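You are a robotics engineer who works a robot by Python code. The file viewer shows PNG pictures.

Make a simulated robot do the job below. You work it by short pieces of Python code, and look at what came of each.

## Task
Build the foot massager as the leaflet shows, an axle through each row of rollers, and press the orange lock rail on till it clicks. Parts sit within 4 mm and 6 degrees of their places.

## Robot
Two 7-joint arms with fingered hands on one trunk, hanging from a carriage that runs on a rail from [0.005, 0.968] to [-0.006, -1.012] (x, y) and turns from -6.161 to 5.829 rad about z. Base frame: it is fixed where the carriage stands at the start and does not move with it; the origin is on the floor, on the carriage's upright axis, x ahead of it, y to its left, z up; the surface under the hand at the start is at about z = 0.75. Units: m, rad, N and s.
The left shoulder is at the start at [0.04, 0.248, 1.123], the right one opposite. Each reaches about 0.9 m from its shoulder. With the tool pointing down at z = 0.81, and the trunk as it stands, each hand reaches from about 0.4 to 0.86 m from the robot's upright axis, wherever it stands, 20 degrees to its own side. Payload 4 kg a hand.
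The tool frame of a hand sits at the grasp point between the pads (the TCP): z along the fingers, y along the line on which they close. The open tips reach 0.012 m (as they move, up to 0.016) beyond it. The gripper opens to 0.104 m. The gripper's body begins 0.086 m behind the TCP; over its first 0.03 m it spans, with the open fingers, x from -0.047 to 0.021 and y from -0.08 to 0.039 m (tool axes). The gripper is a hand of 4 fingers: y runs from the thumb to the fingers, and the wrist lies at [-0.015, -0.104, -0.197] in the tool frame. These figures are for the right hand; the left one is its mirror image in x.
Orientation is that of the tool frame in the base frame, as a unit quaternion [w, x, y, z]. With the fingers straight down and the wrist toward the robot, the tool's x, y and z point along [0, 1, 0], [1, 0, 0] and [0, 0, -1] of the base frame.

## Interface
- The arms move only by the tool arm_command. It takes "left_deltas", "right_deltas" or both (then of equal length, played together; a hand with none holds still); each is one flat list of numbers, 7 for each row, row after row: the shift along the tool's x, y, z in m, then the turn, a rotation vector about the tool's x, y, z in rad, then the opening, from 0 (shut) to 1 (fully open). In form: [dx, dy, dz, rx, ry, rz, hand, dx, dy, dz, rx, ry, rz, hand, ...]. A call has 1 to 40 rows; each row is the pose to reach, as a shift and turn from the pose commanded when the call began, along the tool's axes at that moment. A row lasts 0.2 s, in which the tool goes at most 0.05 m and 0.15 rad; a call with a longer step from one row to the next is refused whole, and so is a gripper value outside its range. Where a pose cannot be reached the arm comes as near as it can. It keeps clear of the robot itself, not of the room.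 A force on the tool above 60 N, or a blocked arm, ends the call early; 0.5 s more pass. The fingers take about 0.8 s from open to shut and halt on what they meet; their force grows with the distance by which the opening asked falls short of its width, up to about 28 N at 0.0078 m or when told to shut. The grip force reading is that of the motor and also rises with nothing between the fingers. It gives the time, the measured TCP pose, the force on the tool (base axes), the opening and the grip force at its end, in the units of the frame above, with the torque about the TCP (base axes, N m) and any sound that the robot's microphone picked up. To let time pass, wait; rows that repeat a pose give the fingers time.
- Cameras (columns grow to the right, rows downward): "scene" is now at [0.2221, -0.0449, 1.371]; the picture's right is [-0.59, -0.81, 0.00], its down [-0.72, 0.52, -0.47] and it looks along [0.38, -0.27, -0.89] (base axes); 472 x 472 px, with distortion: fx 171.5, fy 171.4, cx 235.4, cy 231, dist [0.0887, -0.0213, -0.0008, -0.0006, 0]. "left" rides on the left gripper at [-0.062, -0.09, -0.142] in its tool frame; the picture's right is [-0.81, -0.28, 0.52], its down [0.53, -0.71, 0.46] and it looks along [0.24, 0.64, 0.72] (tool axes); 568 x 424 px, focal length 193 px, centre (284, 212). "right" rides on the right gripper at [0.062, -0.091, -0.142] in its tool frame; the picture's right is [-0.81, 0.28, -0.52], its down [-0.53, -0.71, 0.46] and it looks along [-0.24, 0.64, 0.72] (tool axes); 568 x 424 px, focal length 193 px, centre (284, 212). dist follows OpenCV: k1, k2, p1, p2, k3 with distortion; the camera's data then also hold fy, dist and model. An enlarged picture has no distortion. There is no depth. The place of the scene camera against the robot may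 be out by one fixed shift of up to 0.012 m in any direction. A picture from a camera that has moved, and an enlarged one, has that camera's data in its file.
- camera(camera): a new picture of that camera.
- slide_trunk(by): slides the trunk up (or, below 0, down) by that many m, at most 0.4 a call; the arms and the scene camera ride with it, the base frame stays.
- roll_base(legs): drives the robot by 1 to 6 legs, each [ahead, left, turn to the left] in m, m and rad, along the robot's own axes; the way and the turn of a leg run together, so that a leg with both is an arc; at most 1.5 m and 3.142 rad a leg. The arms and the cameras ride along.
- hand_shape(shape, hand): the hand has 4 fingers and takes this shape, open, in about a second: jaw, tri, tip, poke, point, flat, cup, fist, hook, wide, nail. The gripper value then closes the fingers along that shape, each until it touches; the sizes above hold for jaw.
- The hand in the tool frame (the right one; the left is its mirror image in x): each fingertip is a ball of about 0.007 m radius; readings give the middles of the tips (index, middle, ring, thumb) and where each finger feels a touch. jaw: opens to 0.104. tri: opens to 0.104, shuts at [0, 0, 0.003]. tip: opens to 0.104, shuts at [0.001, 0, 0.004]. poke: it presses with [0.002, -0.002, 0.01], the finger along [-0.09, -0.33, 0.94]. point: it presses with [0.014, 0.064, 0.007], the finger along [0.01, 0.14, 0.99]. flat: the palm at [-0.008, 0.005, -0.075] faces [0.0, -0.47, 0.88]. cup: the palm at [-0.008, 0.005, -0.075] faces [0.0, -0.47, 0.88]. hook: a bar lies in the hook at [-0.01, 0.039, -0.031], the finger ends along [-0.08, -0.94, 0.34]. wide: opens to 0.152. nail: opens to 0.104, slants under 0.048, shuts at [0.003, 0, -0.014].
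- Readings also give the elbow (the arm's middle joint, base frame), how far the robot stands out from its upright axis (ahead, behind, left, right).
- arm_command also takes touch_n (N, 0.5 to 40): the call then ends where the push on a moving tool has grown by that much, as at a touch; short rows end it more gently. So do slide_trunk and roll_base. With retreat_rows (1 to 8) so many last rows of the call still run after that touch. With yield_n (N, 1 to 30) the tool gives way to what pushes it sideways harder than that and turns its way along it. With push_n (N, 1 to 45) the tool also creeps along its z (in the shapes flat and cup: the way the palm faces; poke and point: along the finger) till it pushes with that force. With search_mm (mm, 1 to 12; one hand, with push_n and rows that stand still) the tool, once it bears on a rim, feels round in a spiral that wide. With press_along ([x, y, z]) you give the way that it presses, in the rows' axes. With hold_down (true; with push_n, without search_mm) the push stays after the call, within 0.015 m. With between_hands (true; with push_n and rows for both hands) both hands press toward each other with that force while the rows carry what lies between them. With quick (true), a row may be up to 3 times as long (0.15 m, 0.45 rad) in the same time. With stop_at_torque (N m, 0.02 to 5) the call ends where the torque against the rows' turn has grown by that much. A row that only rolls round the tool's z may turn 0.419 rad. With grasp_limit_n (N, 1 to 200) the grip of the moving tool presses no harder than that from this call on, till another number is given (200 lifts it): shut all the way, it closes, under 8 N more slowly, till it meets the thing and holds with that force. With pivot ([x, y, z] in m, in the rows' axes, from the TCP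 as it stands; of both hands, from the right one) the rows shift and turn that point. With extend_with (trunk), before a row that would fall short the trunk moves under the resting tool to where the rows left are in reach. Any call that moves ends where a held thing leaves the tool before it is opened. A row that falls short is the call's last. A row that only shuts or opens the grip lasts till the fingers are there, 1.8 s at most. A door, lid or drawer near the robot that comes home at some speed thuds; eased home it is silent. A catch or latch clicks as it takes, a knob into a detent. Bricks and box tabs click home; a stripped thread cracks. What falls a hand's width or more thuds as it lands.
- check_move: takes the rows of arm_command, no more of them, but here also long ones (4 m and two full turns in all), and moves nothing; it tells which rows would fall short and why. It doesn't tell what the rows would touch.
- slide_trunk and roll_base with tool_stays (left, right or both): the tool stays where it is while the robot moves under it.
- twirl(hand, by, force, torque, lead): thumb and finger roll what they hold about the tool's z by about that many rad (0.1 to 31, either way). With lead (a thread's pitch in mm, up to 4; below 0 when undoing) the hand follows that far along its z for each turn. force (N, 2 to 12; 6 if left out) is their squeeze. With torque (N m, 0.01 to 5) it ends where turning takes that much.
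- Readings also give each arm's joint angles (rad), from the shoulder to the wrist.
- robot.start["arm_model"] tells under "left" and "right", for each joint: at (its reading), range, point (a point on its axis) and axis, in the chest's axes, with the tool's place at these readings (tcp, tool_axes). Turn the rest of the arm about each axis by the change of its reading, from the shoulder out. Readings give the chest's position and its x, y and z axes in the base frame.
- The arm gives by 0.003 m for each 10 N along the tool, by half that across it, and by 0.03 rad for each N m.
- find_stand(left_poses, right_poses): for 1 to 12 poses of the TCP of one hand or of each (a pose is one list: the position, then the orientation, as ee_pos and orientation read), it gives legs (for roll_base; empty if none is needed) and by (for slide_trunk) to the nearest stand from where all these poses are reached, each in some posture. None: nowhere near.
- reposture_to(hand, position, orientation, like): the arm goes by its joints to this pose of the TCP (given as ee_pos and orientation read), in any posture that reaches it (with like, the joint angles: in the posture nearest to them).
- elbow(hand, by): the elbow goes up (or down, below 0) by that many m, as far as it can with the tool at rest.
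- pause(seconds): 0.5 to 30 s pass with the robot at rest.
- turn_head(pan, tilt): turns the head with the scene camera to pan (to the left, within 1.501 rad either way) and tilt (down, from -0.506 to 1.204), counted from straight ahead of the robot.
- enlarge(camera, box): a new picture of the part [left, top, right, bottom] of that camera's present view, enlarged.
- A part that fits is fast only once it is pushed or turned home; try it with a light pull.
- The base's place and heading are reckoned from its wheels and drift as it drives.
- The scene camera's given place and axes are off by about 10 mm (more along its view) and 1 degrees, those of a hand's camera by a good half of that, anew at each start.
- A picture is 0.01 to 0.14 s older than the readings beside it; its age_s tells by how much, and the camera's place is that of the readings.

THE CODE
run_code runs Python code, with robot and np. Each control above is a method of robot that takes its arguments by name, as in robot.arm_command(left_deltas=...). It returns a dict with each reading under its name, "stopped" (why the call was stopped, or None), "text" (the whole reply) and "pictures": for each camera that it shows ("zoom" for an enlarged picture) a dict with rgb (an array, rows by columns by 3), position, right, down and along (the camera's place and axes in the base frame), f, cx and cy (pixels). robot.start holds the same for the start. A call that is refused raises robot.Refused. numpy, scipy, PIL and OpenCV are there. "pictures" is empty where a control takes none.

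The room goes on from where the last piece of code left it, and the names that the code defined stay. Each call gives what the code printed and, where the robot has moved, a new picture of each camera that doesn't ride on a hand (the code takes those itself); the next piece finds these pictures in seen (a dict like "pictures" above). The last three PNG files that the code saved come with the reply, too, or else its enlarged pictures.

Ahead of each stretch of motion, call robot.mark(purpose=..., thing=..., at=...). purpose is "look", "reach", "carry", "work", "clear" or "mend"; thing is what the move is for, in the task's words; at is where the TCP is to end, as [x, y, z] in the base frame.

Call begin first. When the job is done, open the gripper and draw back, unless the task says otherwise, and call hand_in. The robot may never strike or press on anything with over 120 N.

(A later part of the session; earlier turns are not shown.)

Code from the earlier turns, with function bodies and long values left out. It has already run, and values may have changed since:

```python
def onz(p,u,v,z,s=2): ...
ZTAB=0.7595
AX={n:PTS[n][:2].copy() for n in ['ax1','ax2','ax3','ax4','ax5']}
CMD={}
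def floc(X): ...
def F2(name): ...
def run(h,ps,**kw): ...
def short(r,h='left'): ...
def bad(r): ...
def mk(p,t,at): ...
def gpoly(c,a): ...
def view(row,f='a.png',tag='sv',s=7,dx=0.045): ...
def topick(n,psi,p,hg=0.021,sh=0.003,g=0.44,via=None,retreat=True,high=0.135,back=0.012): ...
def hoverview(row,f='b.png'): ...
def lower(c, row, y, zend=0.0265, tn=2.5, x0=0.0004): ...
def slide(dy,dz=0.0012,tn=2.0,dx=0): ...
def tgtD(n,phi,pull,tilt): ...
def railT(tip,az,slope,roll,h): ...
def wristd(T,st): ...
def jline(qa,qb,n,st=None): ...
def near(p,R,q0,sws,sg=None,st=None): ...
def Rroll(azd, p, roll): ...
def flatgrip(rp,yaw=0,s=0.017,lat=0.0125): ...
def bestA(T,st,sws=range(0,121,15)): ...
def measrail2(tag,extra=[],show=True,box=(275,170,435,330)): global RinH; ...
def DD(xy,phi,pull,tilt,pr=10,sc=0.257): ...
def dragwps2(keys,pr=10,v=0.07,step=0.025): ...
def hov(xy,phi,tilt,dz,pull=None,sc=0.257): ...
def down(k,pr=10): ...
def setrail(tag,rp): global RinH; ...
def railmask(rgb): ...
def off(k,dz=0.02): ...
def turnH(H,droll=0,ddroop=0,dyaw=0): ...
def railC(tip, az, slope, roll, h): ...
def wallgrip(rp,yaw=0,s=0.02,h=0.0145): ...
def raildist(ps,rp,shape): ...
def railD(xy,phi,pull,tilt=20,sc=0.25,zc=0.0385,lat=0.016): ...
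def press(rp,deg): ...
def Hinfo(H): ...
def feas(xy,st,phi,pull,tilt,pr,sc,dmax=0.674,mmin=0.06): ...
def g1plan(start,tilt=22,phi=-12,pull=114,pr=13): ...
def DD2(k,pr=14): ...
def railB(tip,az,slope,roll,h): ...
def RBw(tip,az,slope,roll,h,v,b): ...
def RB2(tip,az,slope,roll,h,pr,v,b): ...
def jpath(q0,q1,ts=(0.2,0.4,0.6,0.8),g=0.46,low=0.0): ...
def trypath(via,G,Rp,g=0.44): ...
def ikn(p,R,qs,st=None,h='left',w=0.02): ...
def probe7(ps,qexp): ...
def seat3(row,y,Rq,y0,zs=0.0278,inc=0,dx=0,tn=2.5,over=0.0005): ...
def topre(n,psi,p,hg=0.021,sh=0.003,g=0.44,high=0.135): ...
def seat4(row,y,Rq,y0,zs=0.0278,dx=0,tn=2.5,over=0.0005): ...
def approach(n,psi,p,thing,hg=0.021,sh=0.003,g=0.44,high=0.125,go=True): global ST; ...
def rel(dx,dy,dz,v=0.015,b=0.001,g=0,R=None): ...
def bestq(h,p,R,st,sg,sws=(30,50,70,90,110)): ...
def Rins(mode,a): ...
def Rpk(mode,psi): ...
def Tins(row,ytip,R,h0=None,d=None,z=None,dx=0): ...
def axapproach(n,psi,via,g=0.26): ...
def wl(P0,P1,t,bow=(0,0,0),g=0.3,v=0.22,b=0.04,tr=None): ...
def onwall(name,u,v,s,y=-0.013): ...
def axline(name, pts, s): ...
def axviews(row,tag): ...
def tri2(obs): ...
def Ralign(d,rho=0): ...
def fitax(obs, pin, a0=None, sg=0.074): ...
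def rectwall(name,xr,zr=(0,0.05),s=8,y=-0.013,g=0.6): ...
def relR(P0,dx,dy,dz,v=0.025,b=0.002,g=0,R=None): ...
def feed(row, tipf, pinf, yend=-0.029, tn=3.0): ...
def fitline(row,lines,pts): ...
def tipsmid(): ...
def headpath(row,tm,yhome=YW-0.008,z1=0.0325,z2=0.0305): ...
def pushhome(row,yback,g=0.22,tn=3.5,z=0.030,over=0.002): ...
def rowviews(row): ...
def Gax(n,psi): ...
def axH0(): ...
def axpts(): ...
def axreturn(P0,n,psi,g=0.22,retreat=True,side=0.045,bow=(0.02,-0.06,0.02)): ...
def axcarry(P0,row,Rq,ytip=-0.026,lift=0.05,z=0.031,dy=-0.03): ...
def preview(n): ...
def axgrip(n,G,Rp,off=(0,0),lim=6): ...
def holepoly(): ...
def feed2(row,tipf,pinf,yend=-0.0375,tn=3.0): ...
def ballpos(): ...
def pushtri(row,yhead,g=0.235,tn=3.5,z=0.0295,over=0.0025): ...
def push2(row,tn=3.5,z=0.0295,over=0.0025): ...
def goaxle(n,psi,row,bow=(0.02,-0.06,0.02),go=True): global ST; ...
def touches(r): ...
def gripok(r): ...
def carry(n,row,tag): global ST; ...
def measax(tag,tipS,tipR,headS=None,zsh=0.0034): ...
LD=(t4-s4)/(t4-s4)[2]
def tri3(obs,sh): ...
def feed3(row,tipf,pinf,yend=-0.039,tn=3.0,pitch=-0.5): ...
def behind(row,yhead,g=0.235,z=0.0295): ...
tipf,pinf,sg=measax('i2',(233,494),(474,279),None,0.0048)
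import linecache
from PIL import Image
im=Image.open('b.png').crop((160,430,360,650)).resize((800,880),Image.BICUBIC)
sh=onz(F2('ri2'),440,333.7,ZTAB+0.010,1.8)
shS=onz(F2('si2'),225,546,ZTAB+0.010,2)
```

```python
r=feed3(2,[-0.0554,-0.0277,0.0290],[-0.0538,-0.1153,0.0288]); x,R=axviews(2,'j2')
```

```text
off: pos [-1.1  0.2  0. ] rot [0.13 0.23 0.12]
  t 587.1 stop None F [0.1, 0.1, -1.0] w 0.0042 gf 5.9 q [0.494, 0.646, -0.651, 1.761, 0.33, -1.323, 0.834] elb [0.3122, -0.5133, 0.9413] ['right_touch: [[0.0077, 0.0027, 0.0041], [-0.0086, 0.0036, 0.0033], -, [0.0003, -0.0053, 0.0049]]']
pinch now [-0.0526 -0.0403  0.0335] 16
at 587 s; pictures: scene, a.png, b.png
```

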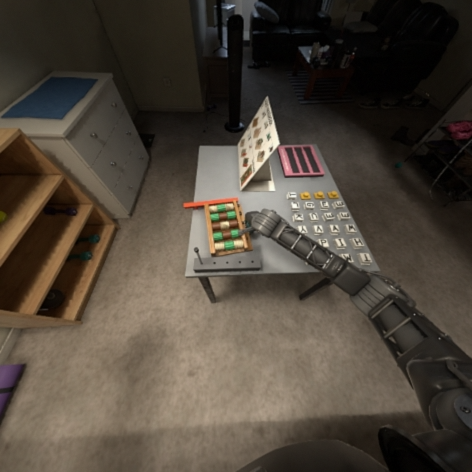

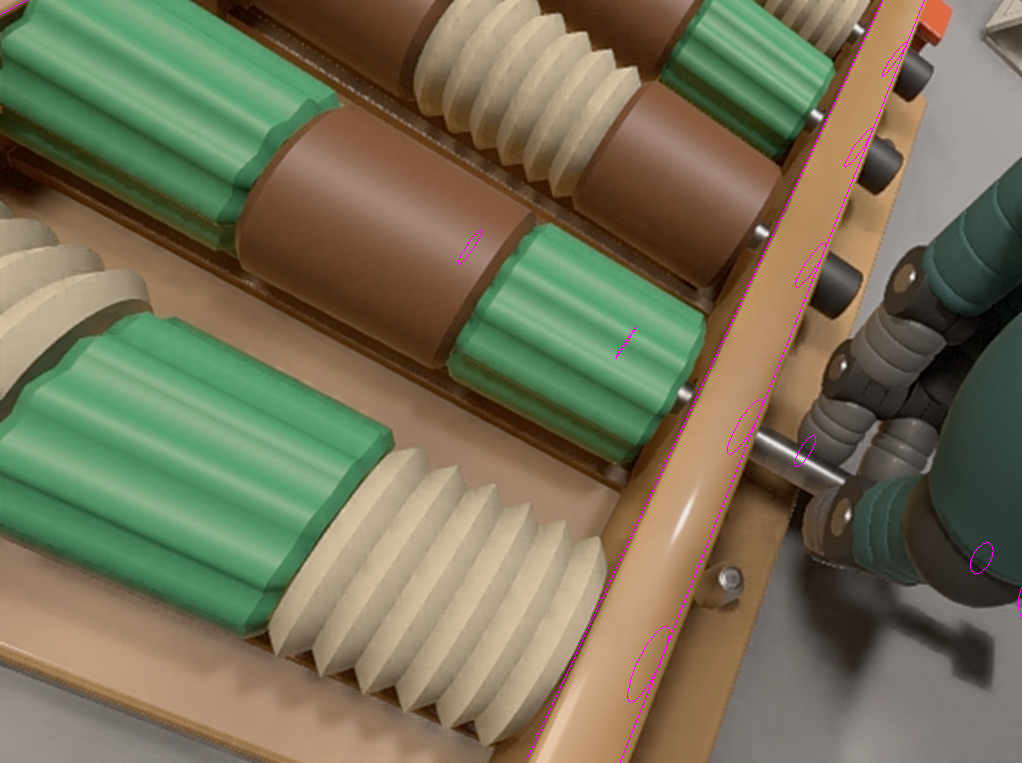

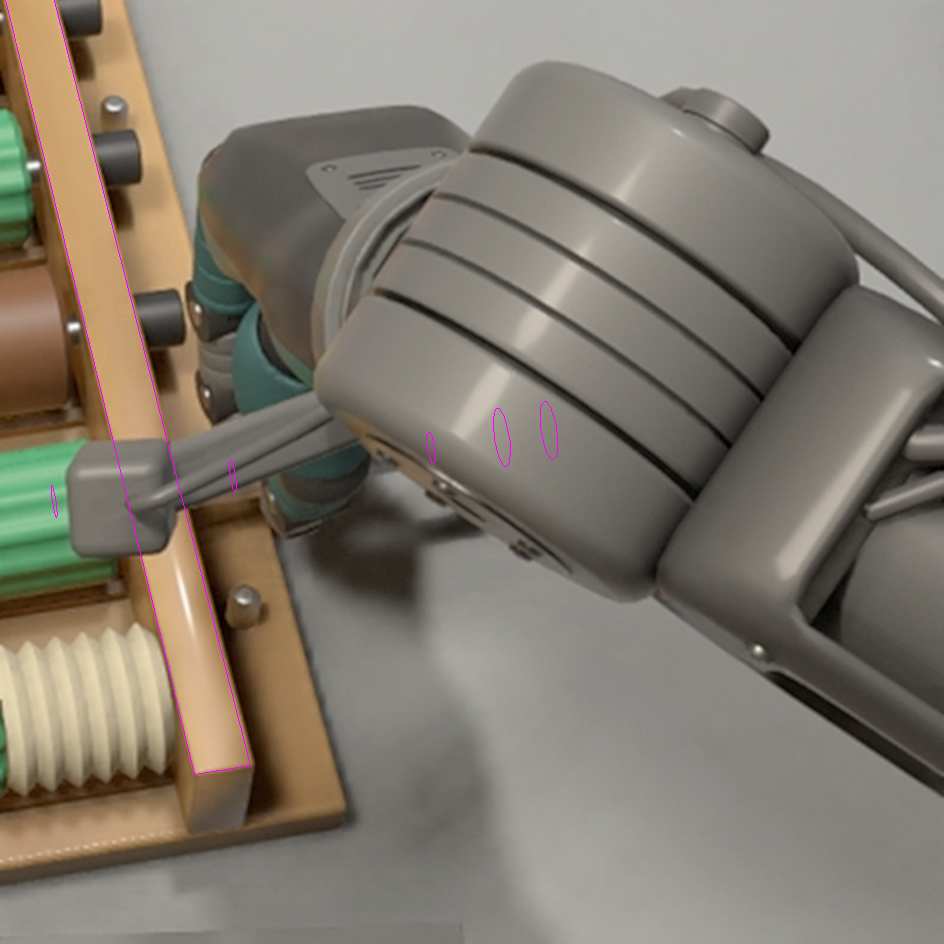

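```python
r=behind(2,-0.0403-sg-0.002)
if r['right_width']<0.004 and not bad(r) and not touches(r): r=push2(2)
rowviews(2)
```

```text
off: pos [ 0.9 -0.1  0.1] rot [ 0.    0.   -0.03]
  t 590.4 stop None F [0.3, -0.7, 0.1] w 0.0 gf 8.0 q [0.368, 0.873, -0.534, 1.806, 0.501, -1.164, 0.757] elb [0.2832, -0.5814, 0.9695] []
ball [-0.0503 -0.1255  0.0295]
  off: pos [ 1.1 -2.6 -1.4] rot [ 0.    0.   -0.03]
  t 595.5 stop stopped in row 20 (right hand): the force on the tool changed by as much as was asked; the commanded pose now lies on the row's line, as far along as the tool got F [0.1, -1.6, -0.6] w 0.0 gf 8.4 q [0.466, 0.663, -0.642, 1.785, 0.335, -1.304, 0.833] elb [0.3025, -0.5162, 0.9393] []
ball [-0.0521 -0.0325  0.0282]
at 597 s; pictures: scene, a.png, b.png
```

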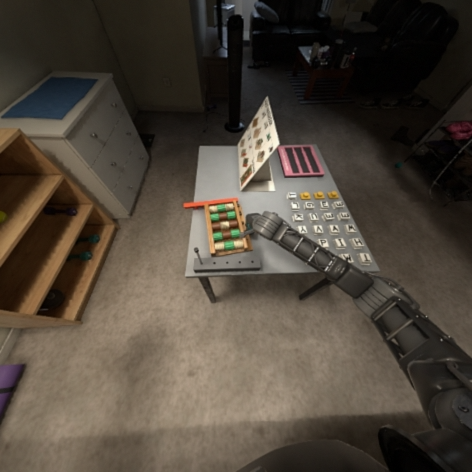

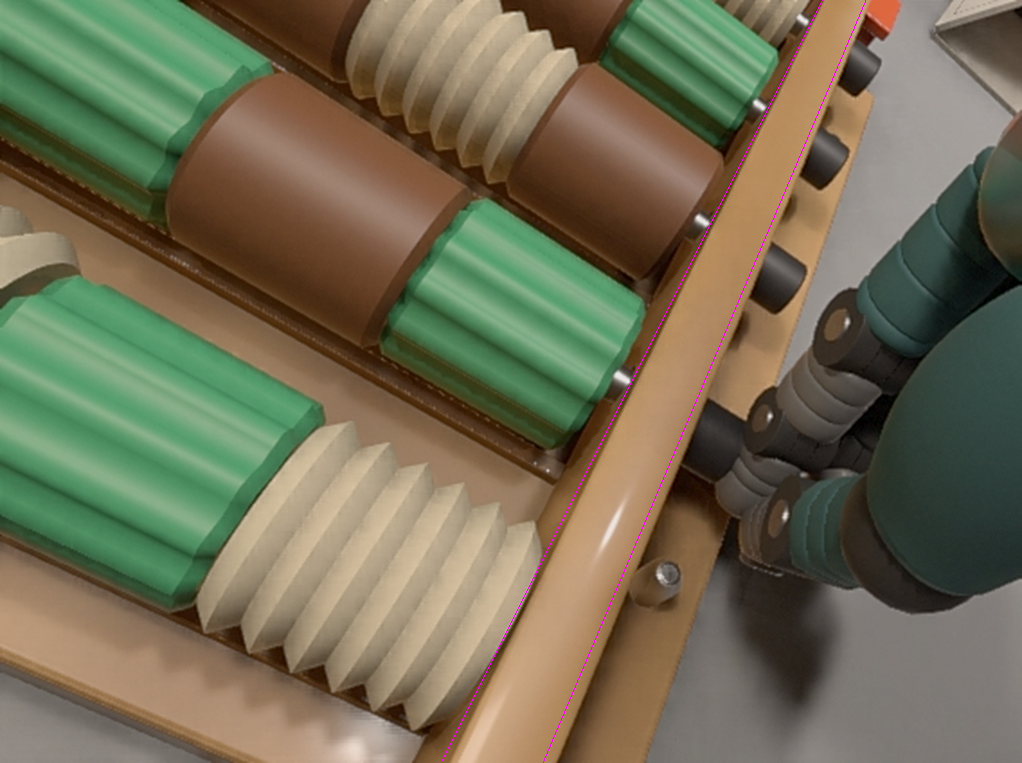

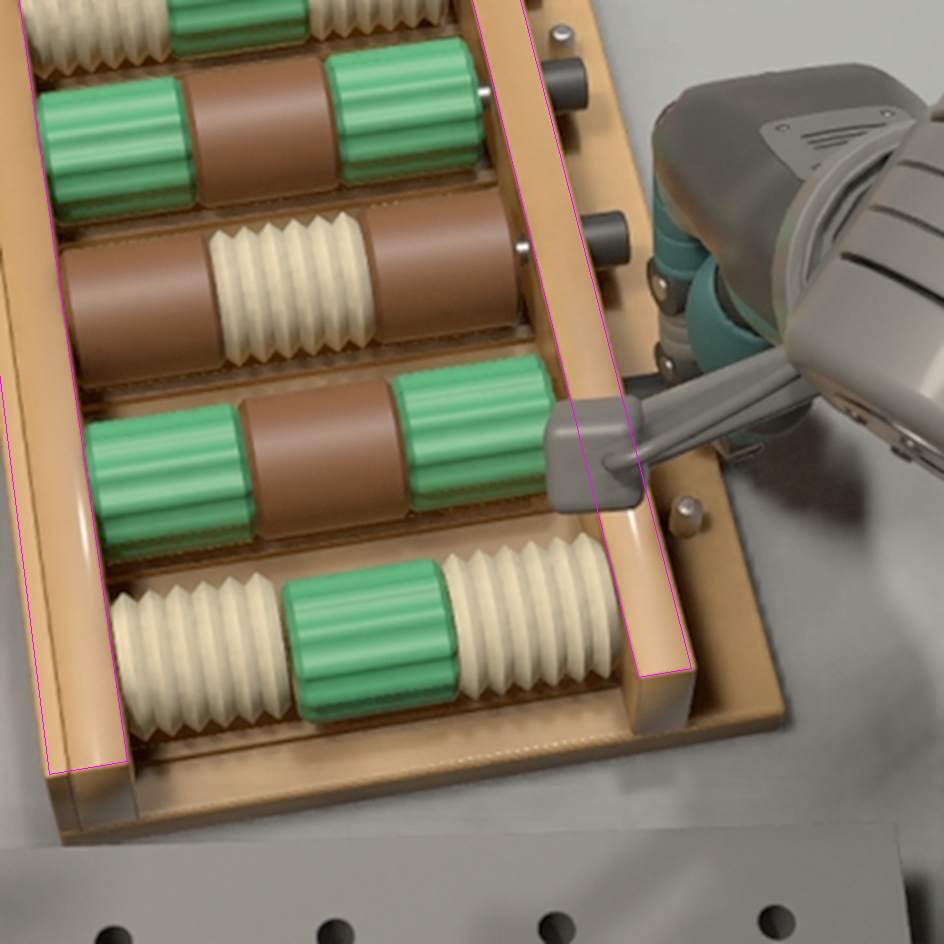

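```python
print(AX)
for psi in (8,12,16):
    print('psi',psi); G,Rp=goaxle('ax1',psi,1,go=False)
```

```text
{'ax1': array([ 0.485, -0.015])}
psi 8
18 21 every row is in reach
[ 0.46  0.6  -1.39  1.99 -1.08 -0.87  0.1 ] n=18 bad [] marg [1.5 1.  1.2 0.4 1.8 0.7 2.2] sw -129..-113 | tipF/ax1 15@16 tipT/ax1 21@17 tipF/wallR 27@0 tipF/base 27@0 fing/wallR 27@0 fing/ax1 30@15
[ 0.47  0.63 -1.24  2.1  -0.86 -0.89  0.01] n=7 bad [] marg [1.6 1.  1.2 0.4 1.8 1.1 2.9] sw -129..-129 | fing/stand 35@2 tipF/stand 38@1 thumb/stand 44@2 tipT/stand 46@0
[ 0.29  0.58 -0.51  1.94  0.22 -1.4   0.78] n=18 bad [] marg [1.3 1.  1.4 0.2 2.1 0.6 2.2] sw -138..-129 | held/stand 13@0 fing/2R 19@17 held/1L 21@17 tipF/2R 22@17 held/2M 28@17 held/2R 28@17 held/wallL 35@1 held/tiles 37@16
psi 12
19 21 every row is in reach
[ 0.34  0.62 -1.25  2.01 -1.12 -0.7   0.08] n=19 bad [] marg [1.4 1.  1.3 0.4 1.7 0.7 2.2] sw -133..-117 | tipF/ax1 16@17 tipT/ax1 21@18 tipF/base 26@0 tipF/wallR 26@0 fing/wallR 26@0 tipT/base 30@0
[ 0.35  0.63 -1.11  2.11 -0.85 -0.73 -0.05] n=7 bad [] marg [1.5 1.  1.3 0.4 1.7 1.3 2.9] sw -133..-133 | fing/stand 35@2 tipF/stand 38@1 thumb/stand 44@2 tipT/stand 46@0
[ 0.26  0.53 -0.45  1.94  0.18 -1.41  0.73] n=18 bad [] marg [1.3 0.9 1.5 0.2 2.1 0.6 2.3] sw -142..-133 | held/stand 13@0 fing/2R 19@17 held/1L 21@17 tipF/2R 22@17 held/2M 28@17 held/2R 28@17 held/wallL 35@1 held/tiles 37@16
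psi 16
19 21 every row is in reach
[ 0.29  0.65 -1.18  2.02 -1.15 -0.57  0.1 ] n=19 bad [] marg [1.4 1.1 1.4 0.4 1.7 0.7 2.2] sw -133..-113 | tipF/ax1 18@17 tipT/ax1 21@18 tipF/wallR 26@0 tipF/base 26@0 fing/wallR 27@0 tipT/base 30@0
[ 0.31  0.66 -1.05  2.12 -0.83 -0.62 -0.06] n=7 bad [] marg [1.4 1.  1.4 0.4 1.7 1.4 2.9] sw -133..-133 | fing/stand 35@2 tipF/stand 38@1 thumb/stand 43@2 tipT/stand 46@0
[ 0.26  0.53 -0.45  1.94  0.18 -1.41  0.73] n=18 bad [] marg [1.3 0.9 1.5 0.2 2.1 0.6 2.3] sw -142..-133 | held/stand 13@0 fing/2R 19@17 held/1L 21@17 tipF/2R 22@17 held/2M 28@17 held/2R 28@17 held/wallL 36@1 held/tiles 37@16
at 602 s; pictures: scene
```

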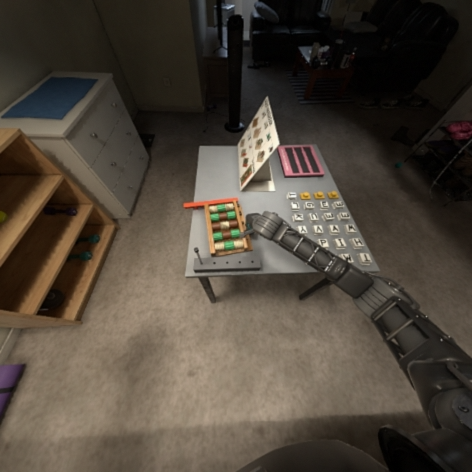

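```python
G,Rp=goaxle('ax1',12,1,go=True)
```

```text
19 21 every row is in reach
[ 0.34  0.62 -1.25  2.01 -1.12 -0.7   0.08] n=19 bad [] marg [1.4 1.  1.3 0.4 1.7 0.7 2.2] sw -133..-117 | tipF/ax1 16@17 tipT/ax1 21@18 tipF/base 26@0 tipF/wallR 26@0 fing/wallR 26@0 tipT/base 30@0
[ 0.35  0.63 -1.11  2.11 -0.85 -0.73 -0.05] n=7 bad [] marg [1.5 1.  1.3 0.4 1.7 1.3 2.9] sw -133..-133 | fing/stand 35@2 tipF/stand 38@1 thumb/stand 44@2 tipT/stand 46@0
[ 0.26  0.53 -0.45  1.94  0.18 -1.41  0.73] n=18 bad [] marg [1.3 0.9 1.5 0.2 2.1 0.6 2.3] sw -142..-133 | held/stand 13@0 fing/2R 19@17 held/1L 21@17 tipF/2R 22@17 held/2M 28@17 held/2R 28@17 held/wallL 35@1 held/tiles 37@16
  off: pos [-0.7  3.1  0.7] rot [0.15 0.1  0.01]
  t 607.9 stop None F [-0.6, 1.1, 0.5] w 0.0226 gf 0.0 q [0.349, 0.618, -1.267, 2.005, -1.126, -0.709, 0.089] elb [0.2604, -0.5113, 0.9062] []
False
at 608 s; pictures: scene, a.png, b.png
```

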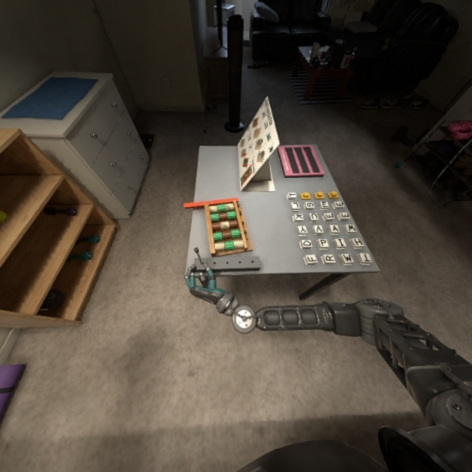

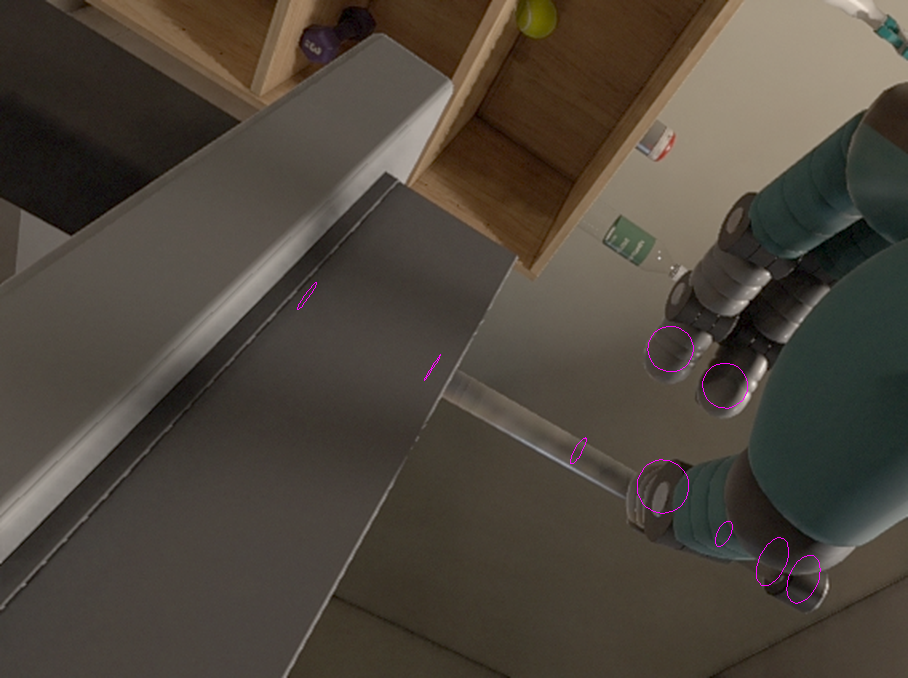

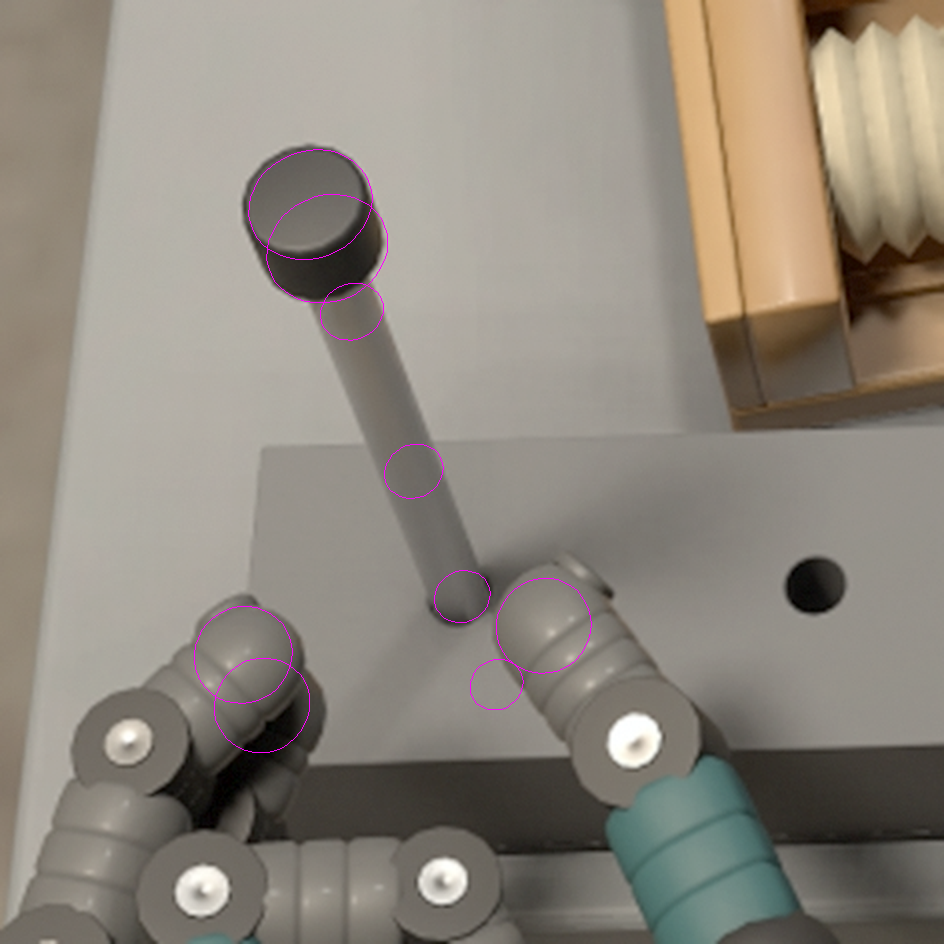

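```python
mk('reach','axle',G)
r=axgrip('ax1',G,Rp,off=(0.0007,0.0003))
print(touches(r))
if gripok(r): r=carry('ax1',1,'i1')
else: preview('ax1')
```

```text
off: pos [ 0.9  1.6 -0.2] rot [0.14 0.26 0.01]
left over (tool) [ 0.4 -1.6  1.5]
  off: pos [-0.1  2.7  0.2] rot [0.14 0.26 0.17]
  t 609.6 stop None F [-0.2, 1.7, 0.2] w 0.0062 gf 3.7 q [0.405, 0.616, -1.251, 1.95, -1.093, -0.665, 0.126] elb [0.2751, -0.5071, 0.9101] ['right_touch: [[0.0083, 0.0021, 0.0039], [-0.0091, 0.0018, 0.005], -, -]']
[[0.0091, 0.0086, 0.004], [-0.0095, 0.0084, 0.0036], [-0.0245, -0.006, -0.0548], [-0.0007, -0.0151, 0.0031]]
[array([0.0083, 0.0021, 0.0039]), array([-0.0091,  0.0018,  0.005 ])]
at 610 s; pictures: scene, a.png, b.png
```

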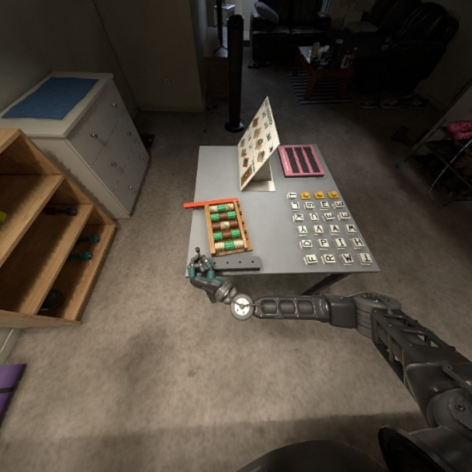

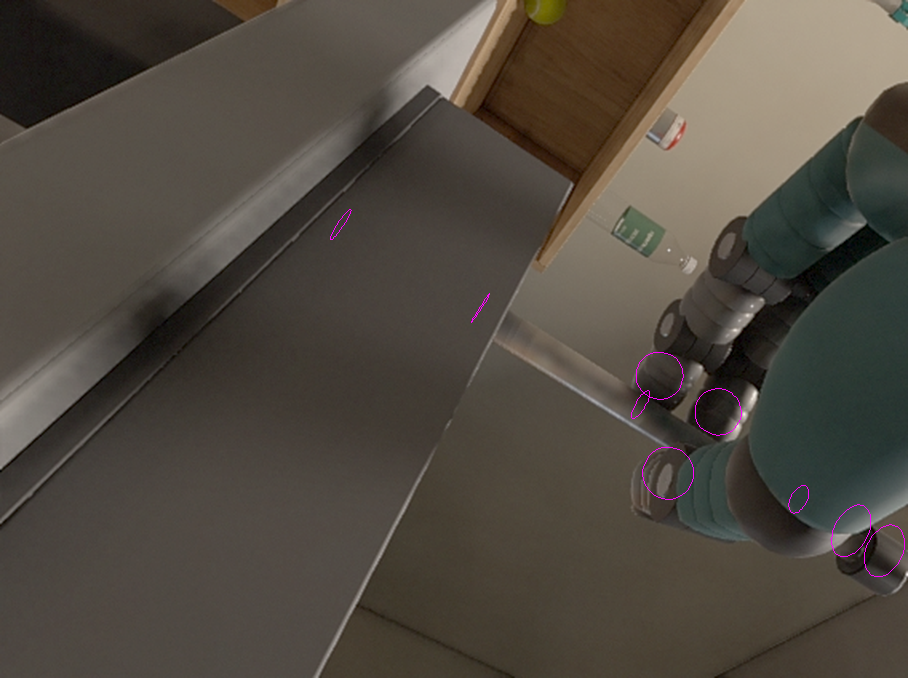

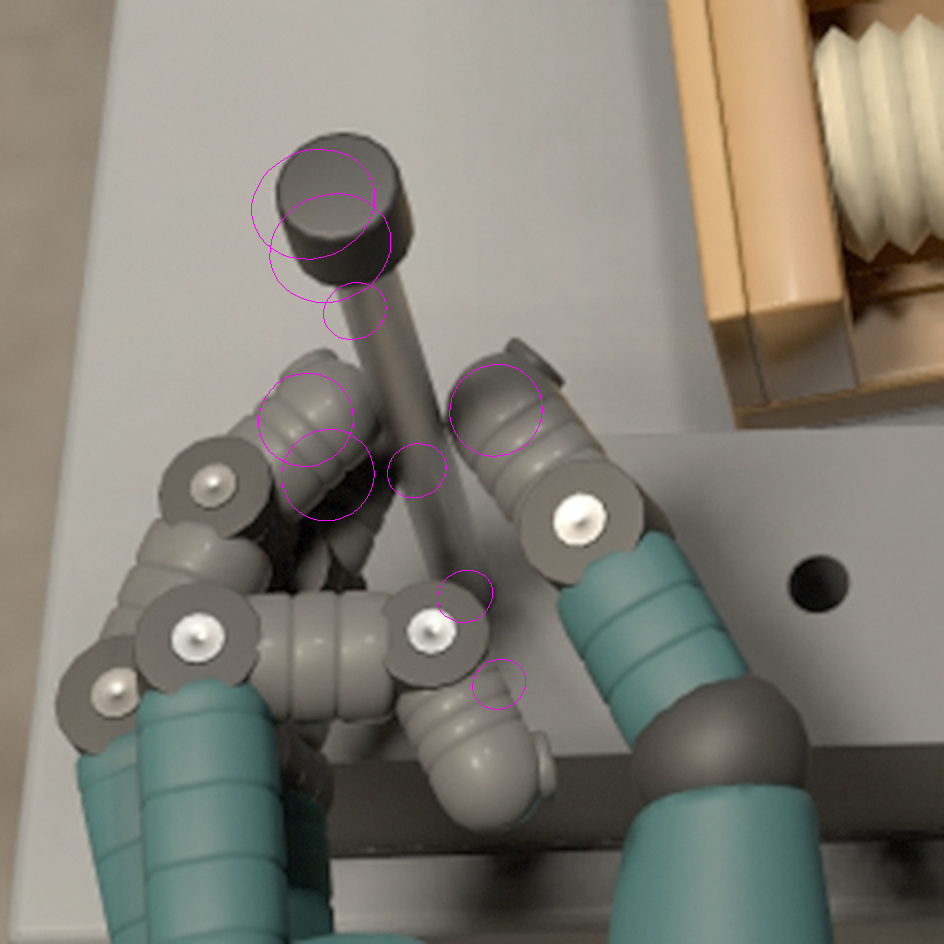

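```python
P0=CMD['right']
r=run('right',[(P0[0]+Rp[:,1]*0.0012,Rp,0.0)]*2,grasp_limit_n=6); short(r,'right'); print(r['right_fingertips']); print(gripok(r)); preview('ax1')
```

```text
off: pos [0.  1.8 0.2] rot [0.06 0.25 0.09]
  t 610.4 stop None F [1.0, -0.9, -0.6] w 0.0068 gf 5.8 q [0.405, 0.613, -1.251, 1.948, -1.093, -0.667, 0.124] elb [0.2743, -0.5056, 0.9133] ['right_touch: [[0.0085, 0.0015, 0.0032], [-0.0087, 0.002, 0.0028], -, [0.0005, -0.0058, 0.0023]]']
[[0.0083, 0.0077, 0.0041], [-0.0079, 0.0072, 0.0046], [-0.0254, -0.0073, -0.0609], [-0.0002, -0.0121, 0.0017]]
shaft z in grip 0.0027
True
at 610 s; pictures: scene, a.png, b.png
```

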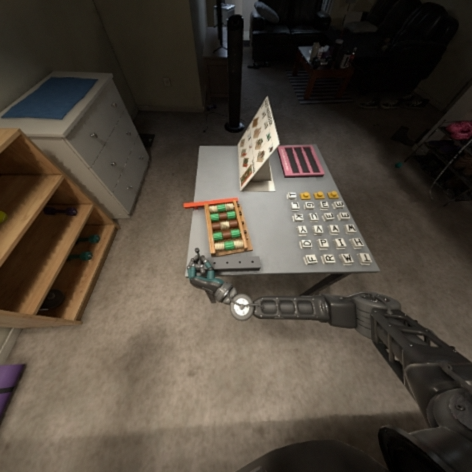

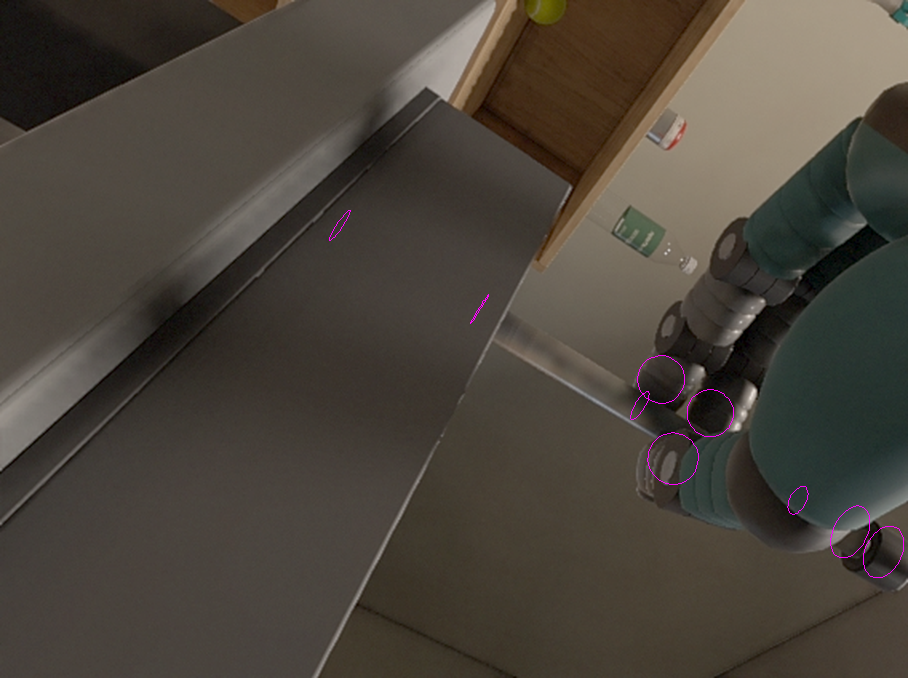

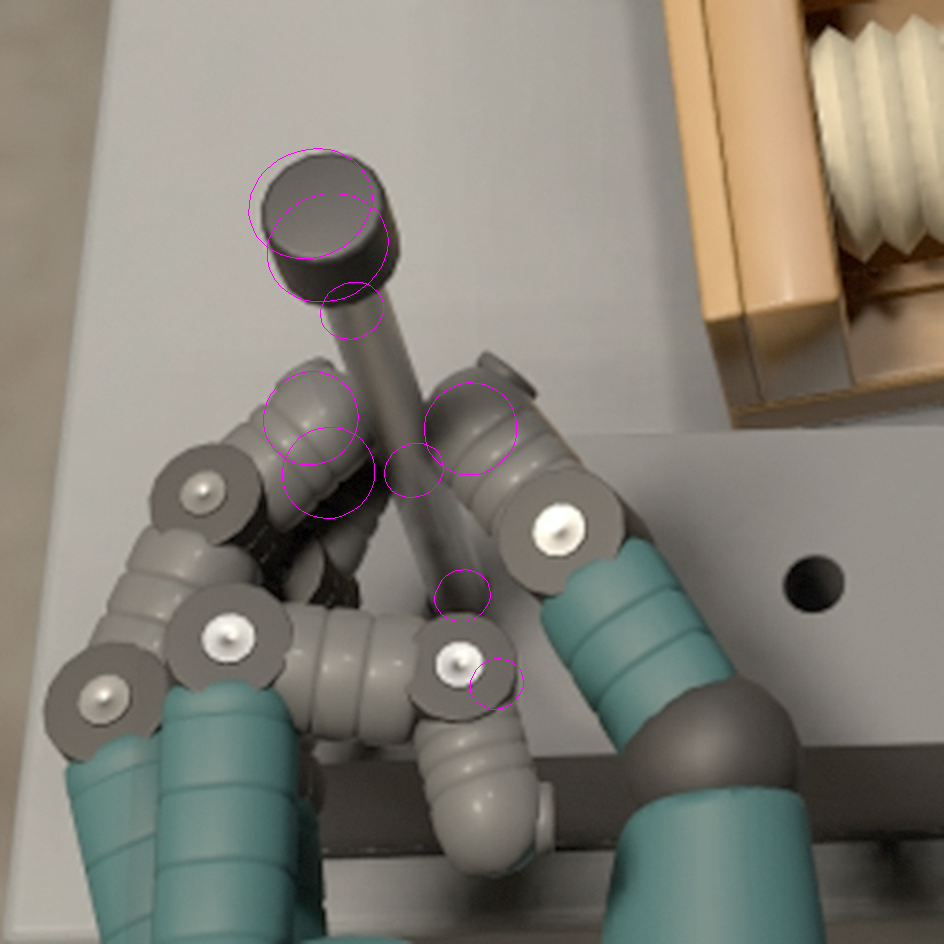

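```python
r=carry('ax1',1,'i1')
```

```text
21 every row is in reach
  off: pos [ 0.2 -0.7 -1.7] rot [ 0.08  0.09 -0.19]
  t 615.0 stop None F [-0.1, 0.3, -0.5] w 0.0027 gf 6.1 q [0.141, 0.749, -0.325, 1.977, 0.367, -1.281, 0.698] elb [0.2362, -0.5701, 0.9285] ['right_touch: [[0.0074, 0.002, 0.0031], [-0.0084, 0.0018, 0.004], -, [-0.0007, -0.0062, 0.0032]]']
False
at 615 s; pictures: scene, a.png, b.png
```

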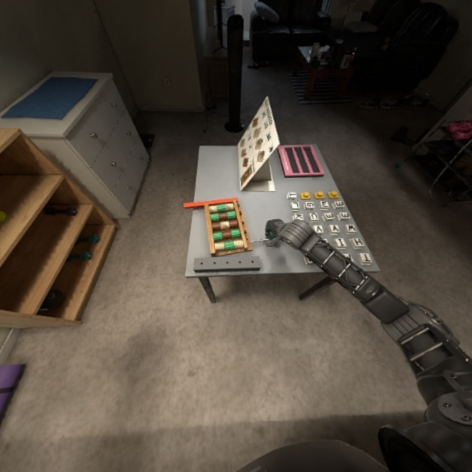

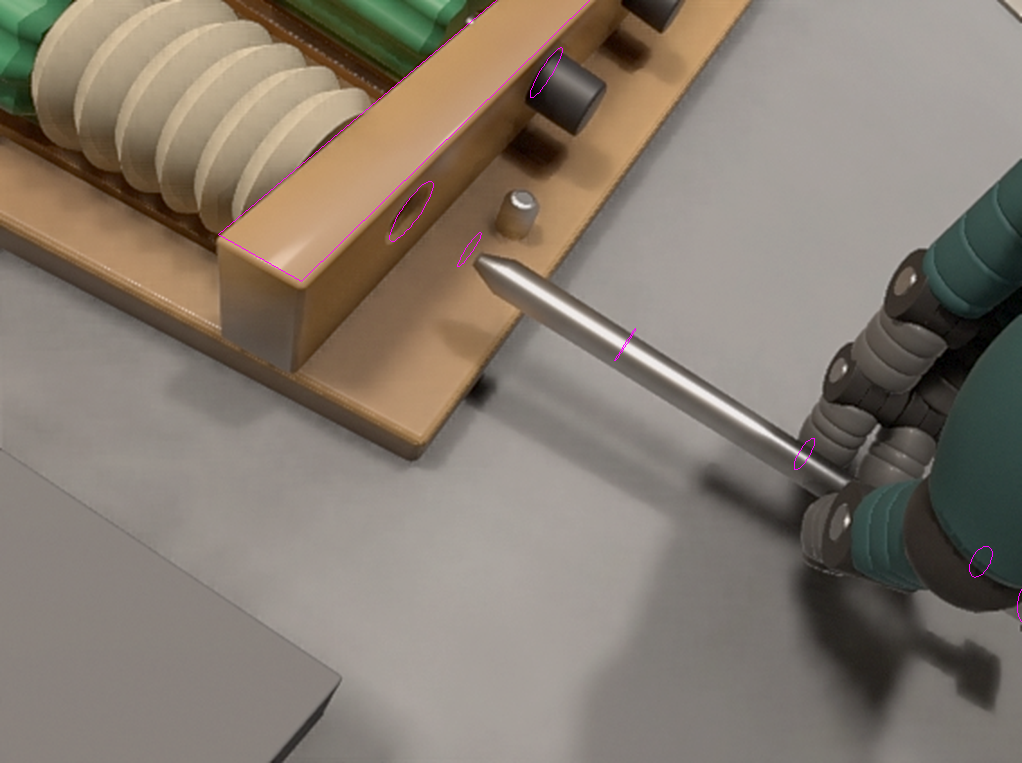

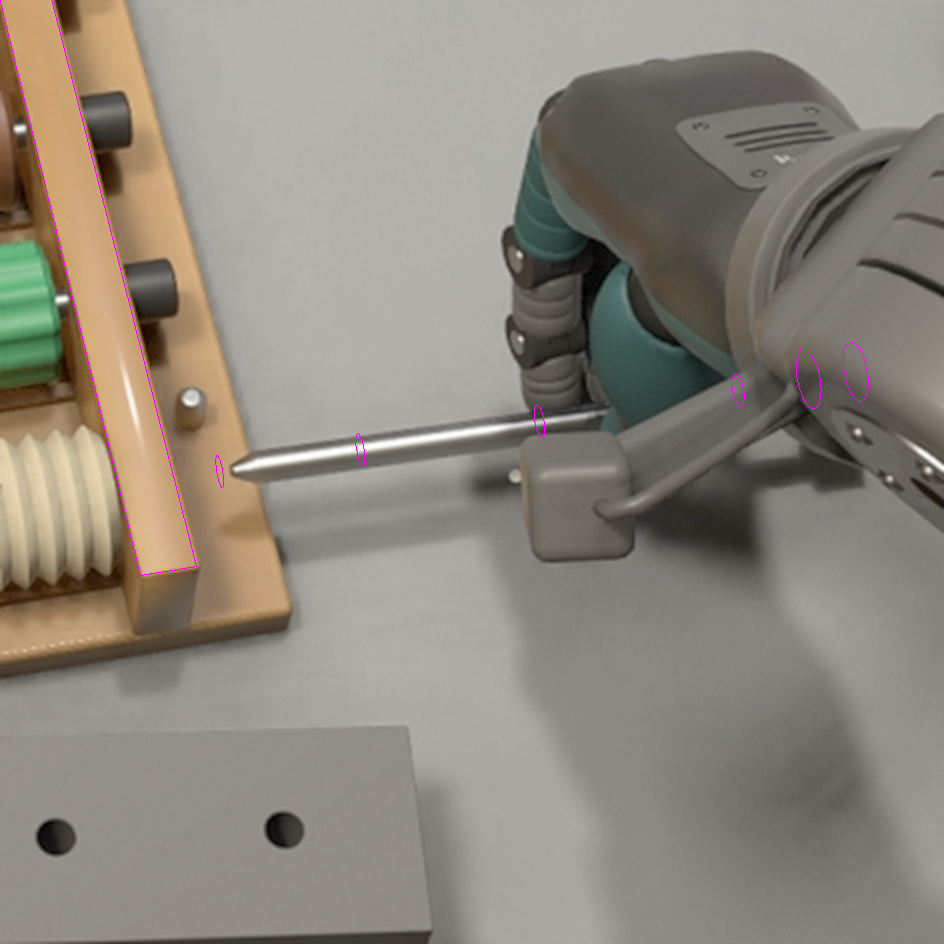

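```python
tipf,pinf,sg=measax('i1',(232,469),(478,261),None,0.0034)
print(tipf,pinf,sg)
sh=onz(F2('ri1'),440,329,ZTAB+0.010,1.8); shS=onz(F2('si1'),222,528,ZTAB+0.010,2); print('shadow',floc(sh),floc(shS))
print('all',floc(tri3([('si1',232,469,2),('ri1',478,261,1.8)],sh)))
print('hand+sh',floc(tri3([('ri1',478,261,1.8)],sh)),'scene+sh',floc(tri3([('si1',232,469,2)],shS)))
print('dowel',floc(tri2([('si1',191,399,2),('ri1',521,198,1.8)])))
Image.open('a.png').crop((340,150,620,410)).resize((1120,1040),Image.BICUBIC).save('c.png')
```

```text
tri [-0.1047 -0.0291  0.0295] pin [-0.1059 -0.1175  0.0288]
yaw -0.7 pitch 0.5 sg 0.0705 off [-0. -0.] sd [0.8 1.1] res [-0.1  0.8  0.5 -0.5]
tip [-0.1048 -0.029   0.0296]
[-0.1048 -0.029   0.0296] [-0.1059 -0.1175  0.0288] 0.07052746654815185
shadow [-0.1114 -0.0283  0.01  ] [-0.1092 -0.0274  0.01  ]
all [-0.1067 -0.0293  0.0325]
hand+sh [-0.1072 -0.0296  0.0321] scene+sh [-0.105  -0.0289  0.0316]
dowel [-0.0785 -0.0259  0.0199]
at 615 s; pictures: a.png, b.png, c.png
```

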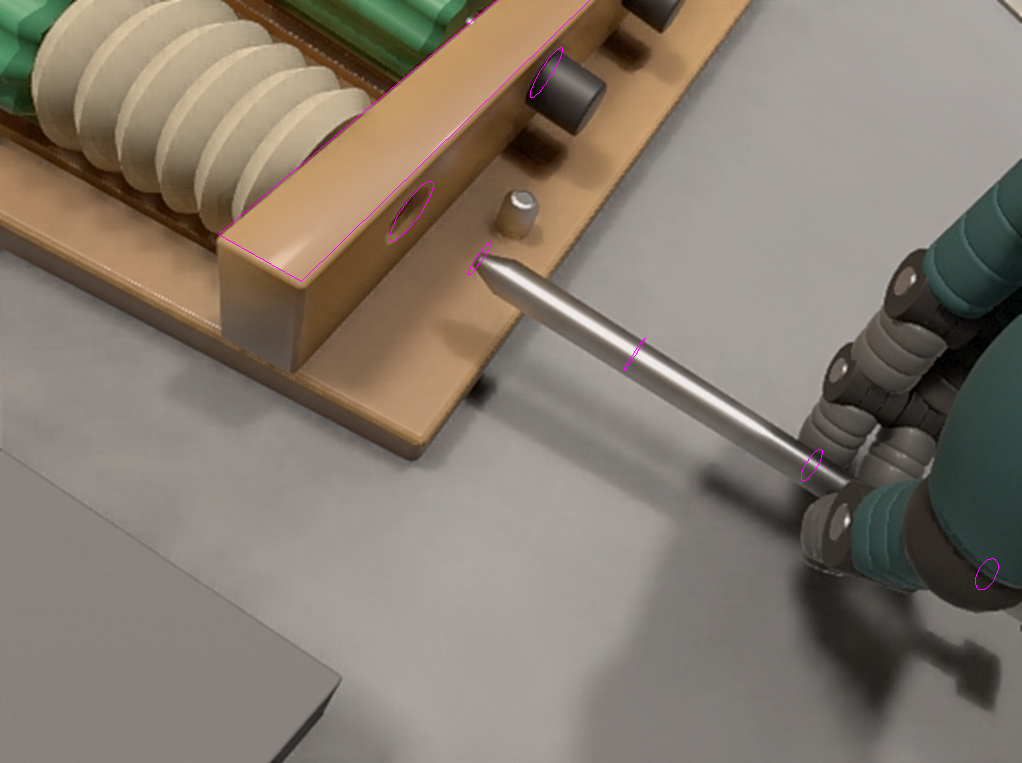

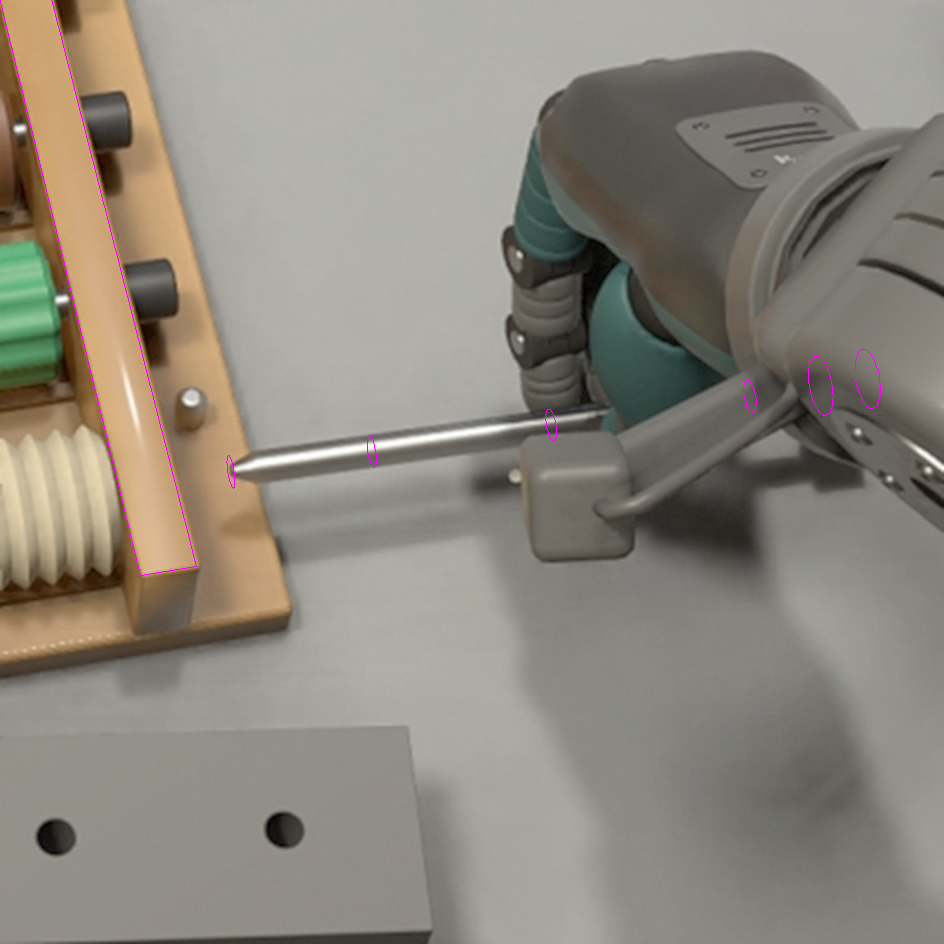

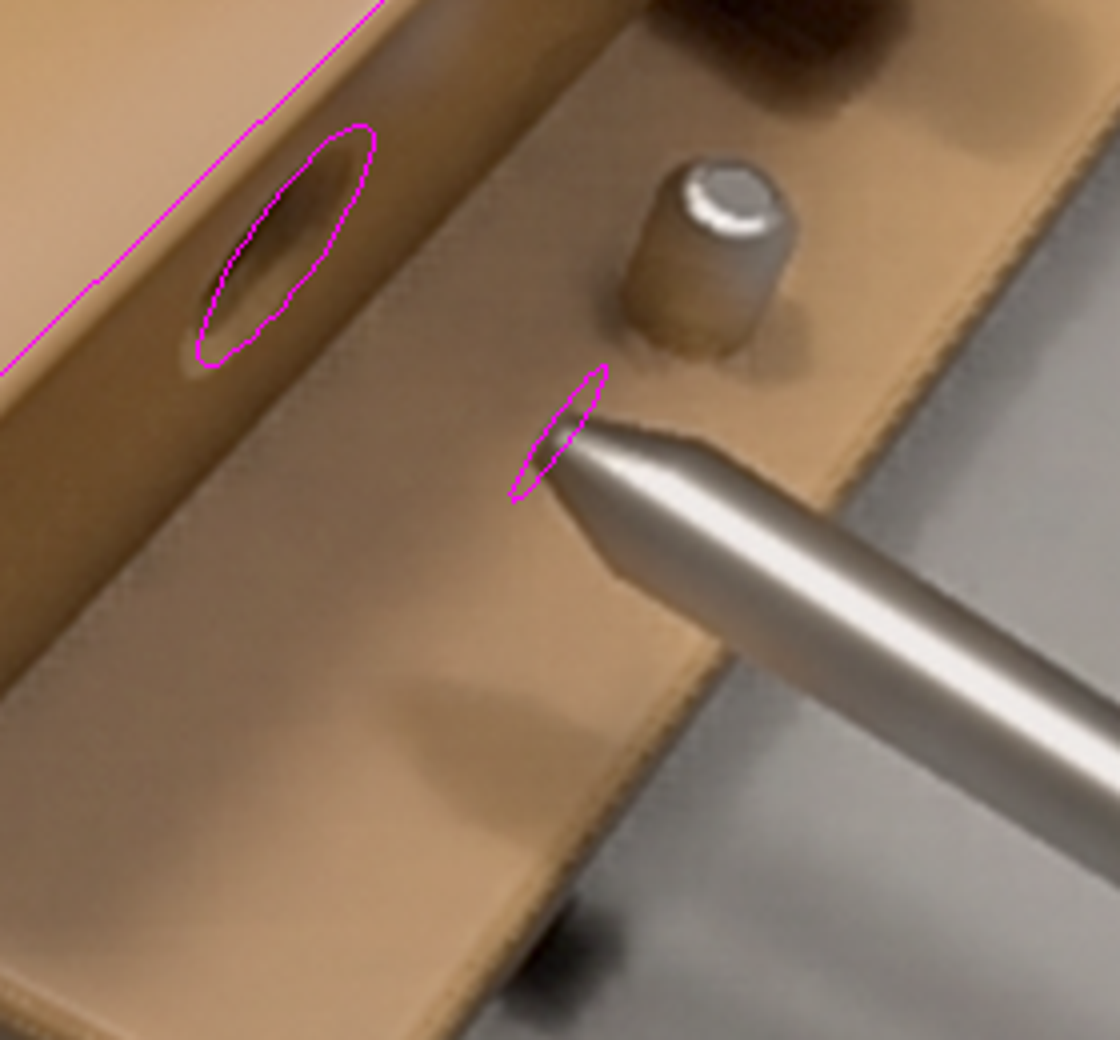

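```python
r=feed3(1,[-0.1048,-0.029,0.0303],[-0.1059,-0.1175,0.0288]); x,R=axviews(1,'j1')
```

```text
off: pos [-1.  0. -1.] rot [ 0.06  0.35 -0.01]
  t 618.7 stop None F [0.1, -0.6, -0.6] w 0.0029 gf 6.2 q [0.279, 0.578, -0.485, 1.943, 0.215, -1.41, 0.74] elb [0.2636, -0.5117, 0.9042] ['right_touch: [[0.0079, 0.0022, 0.0033], [-0.0087, 0.0015, 0.0043], -, [-0.0009, -0.006, 0.0022]]']
pinch now [-0.1045 -0.0382  0.0325] 16
at 619 s; pictures: scene, a.png, b.png
```

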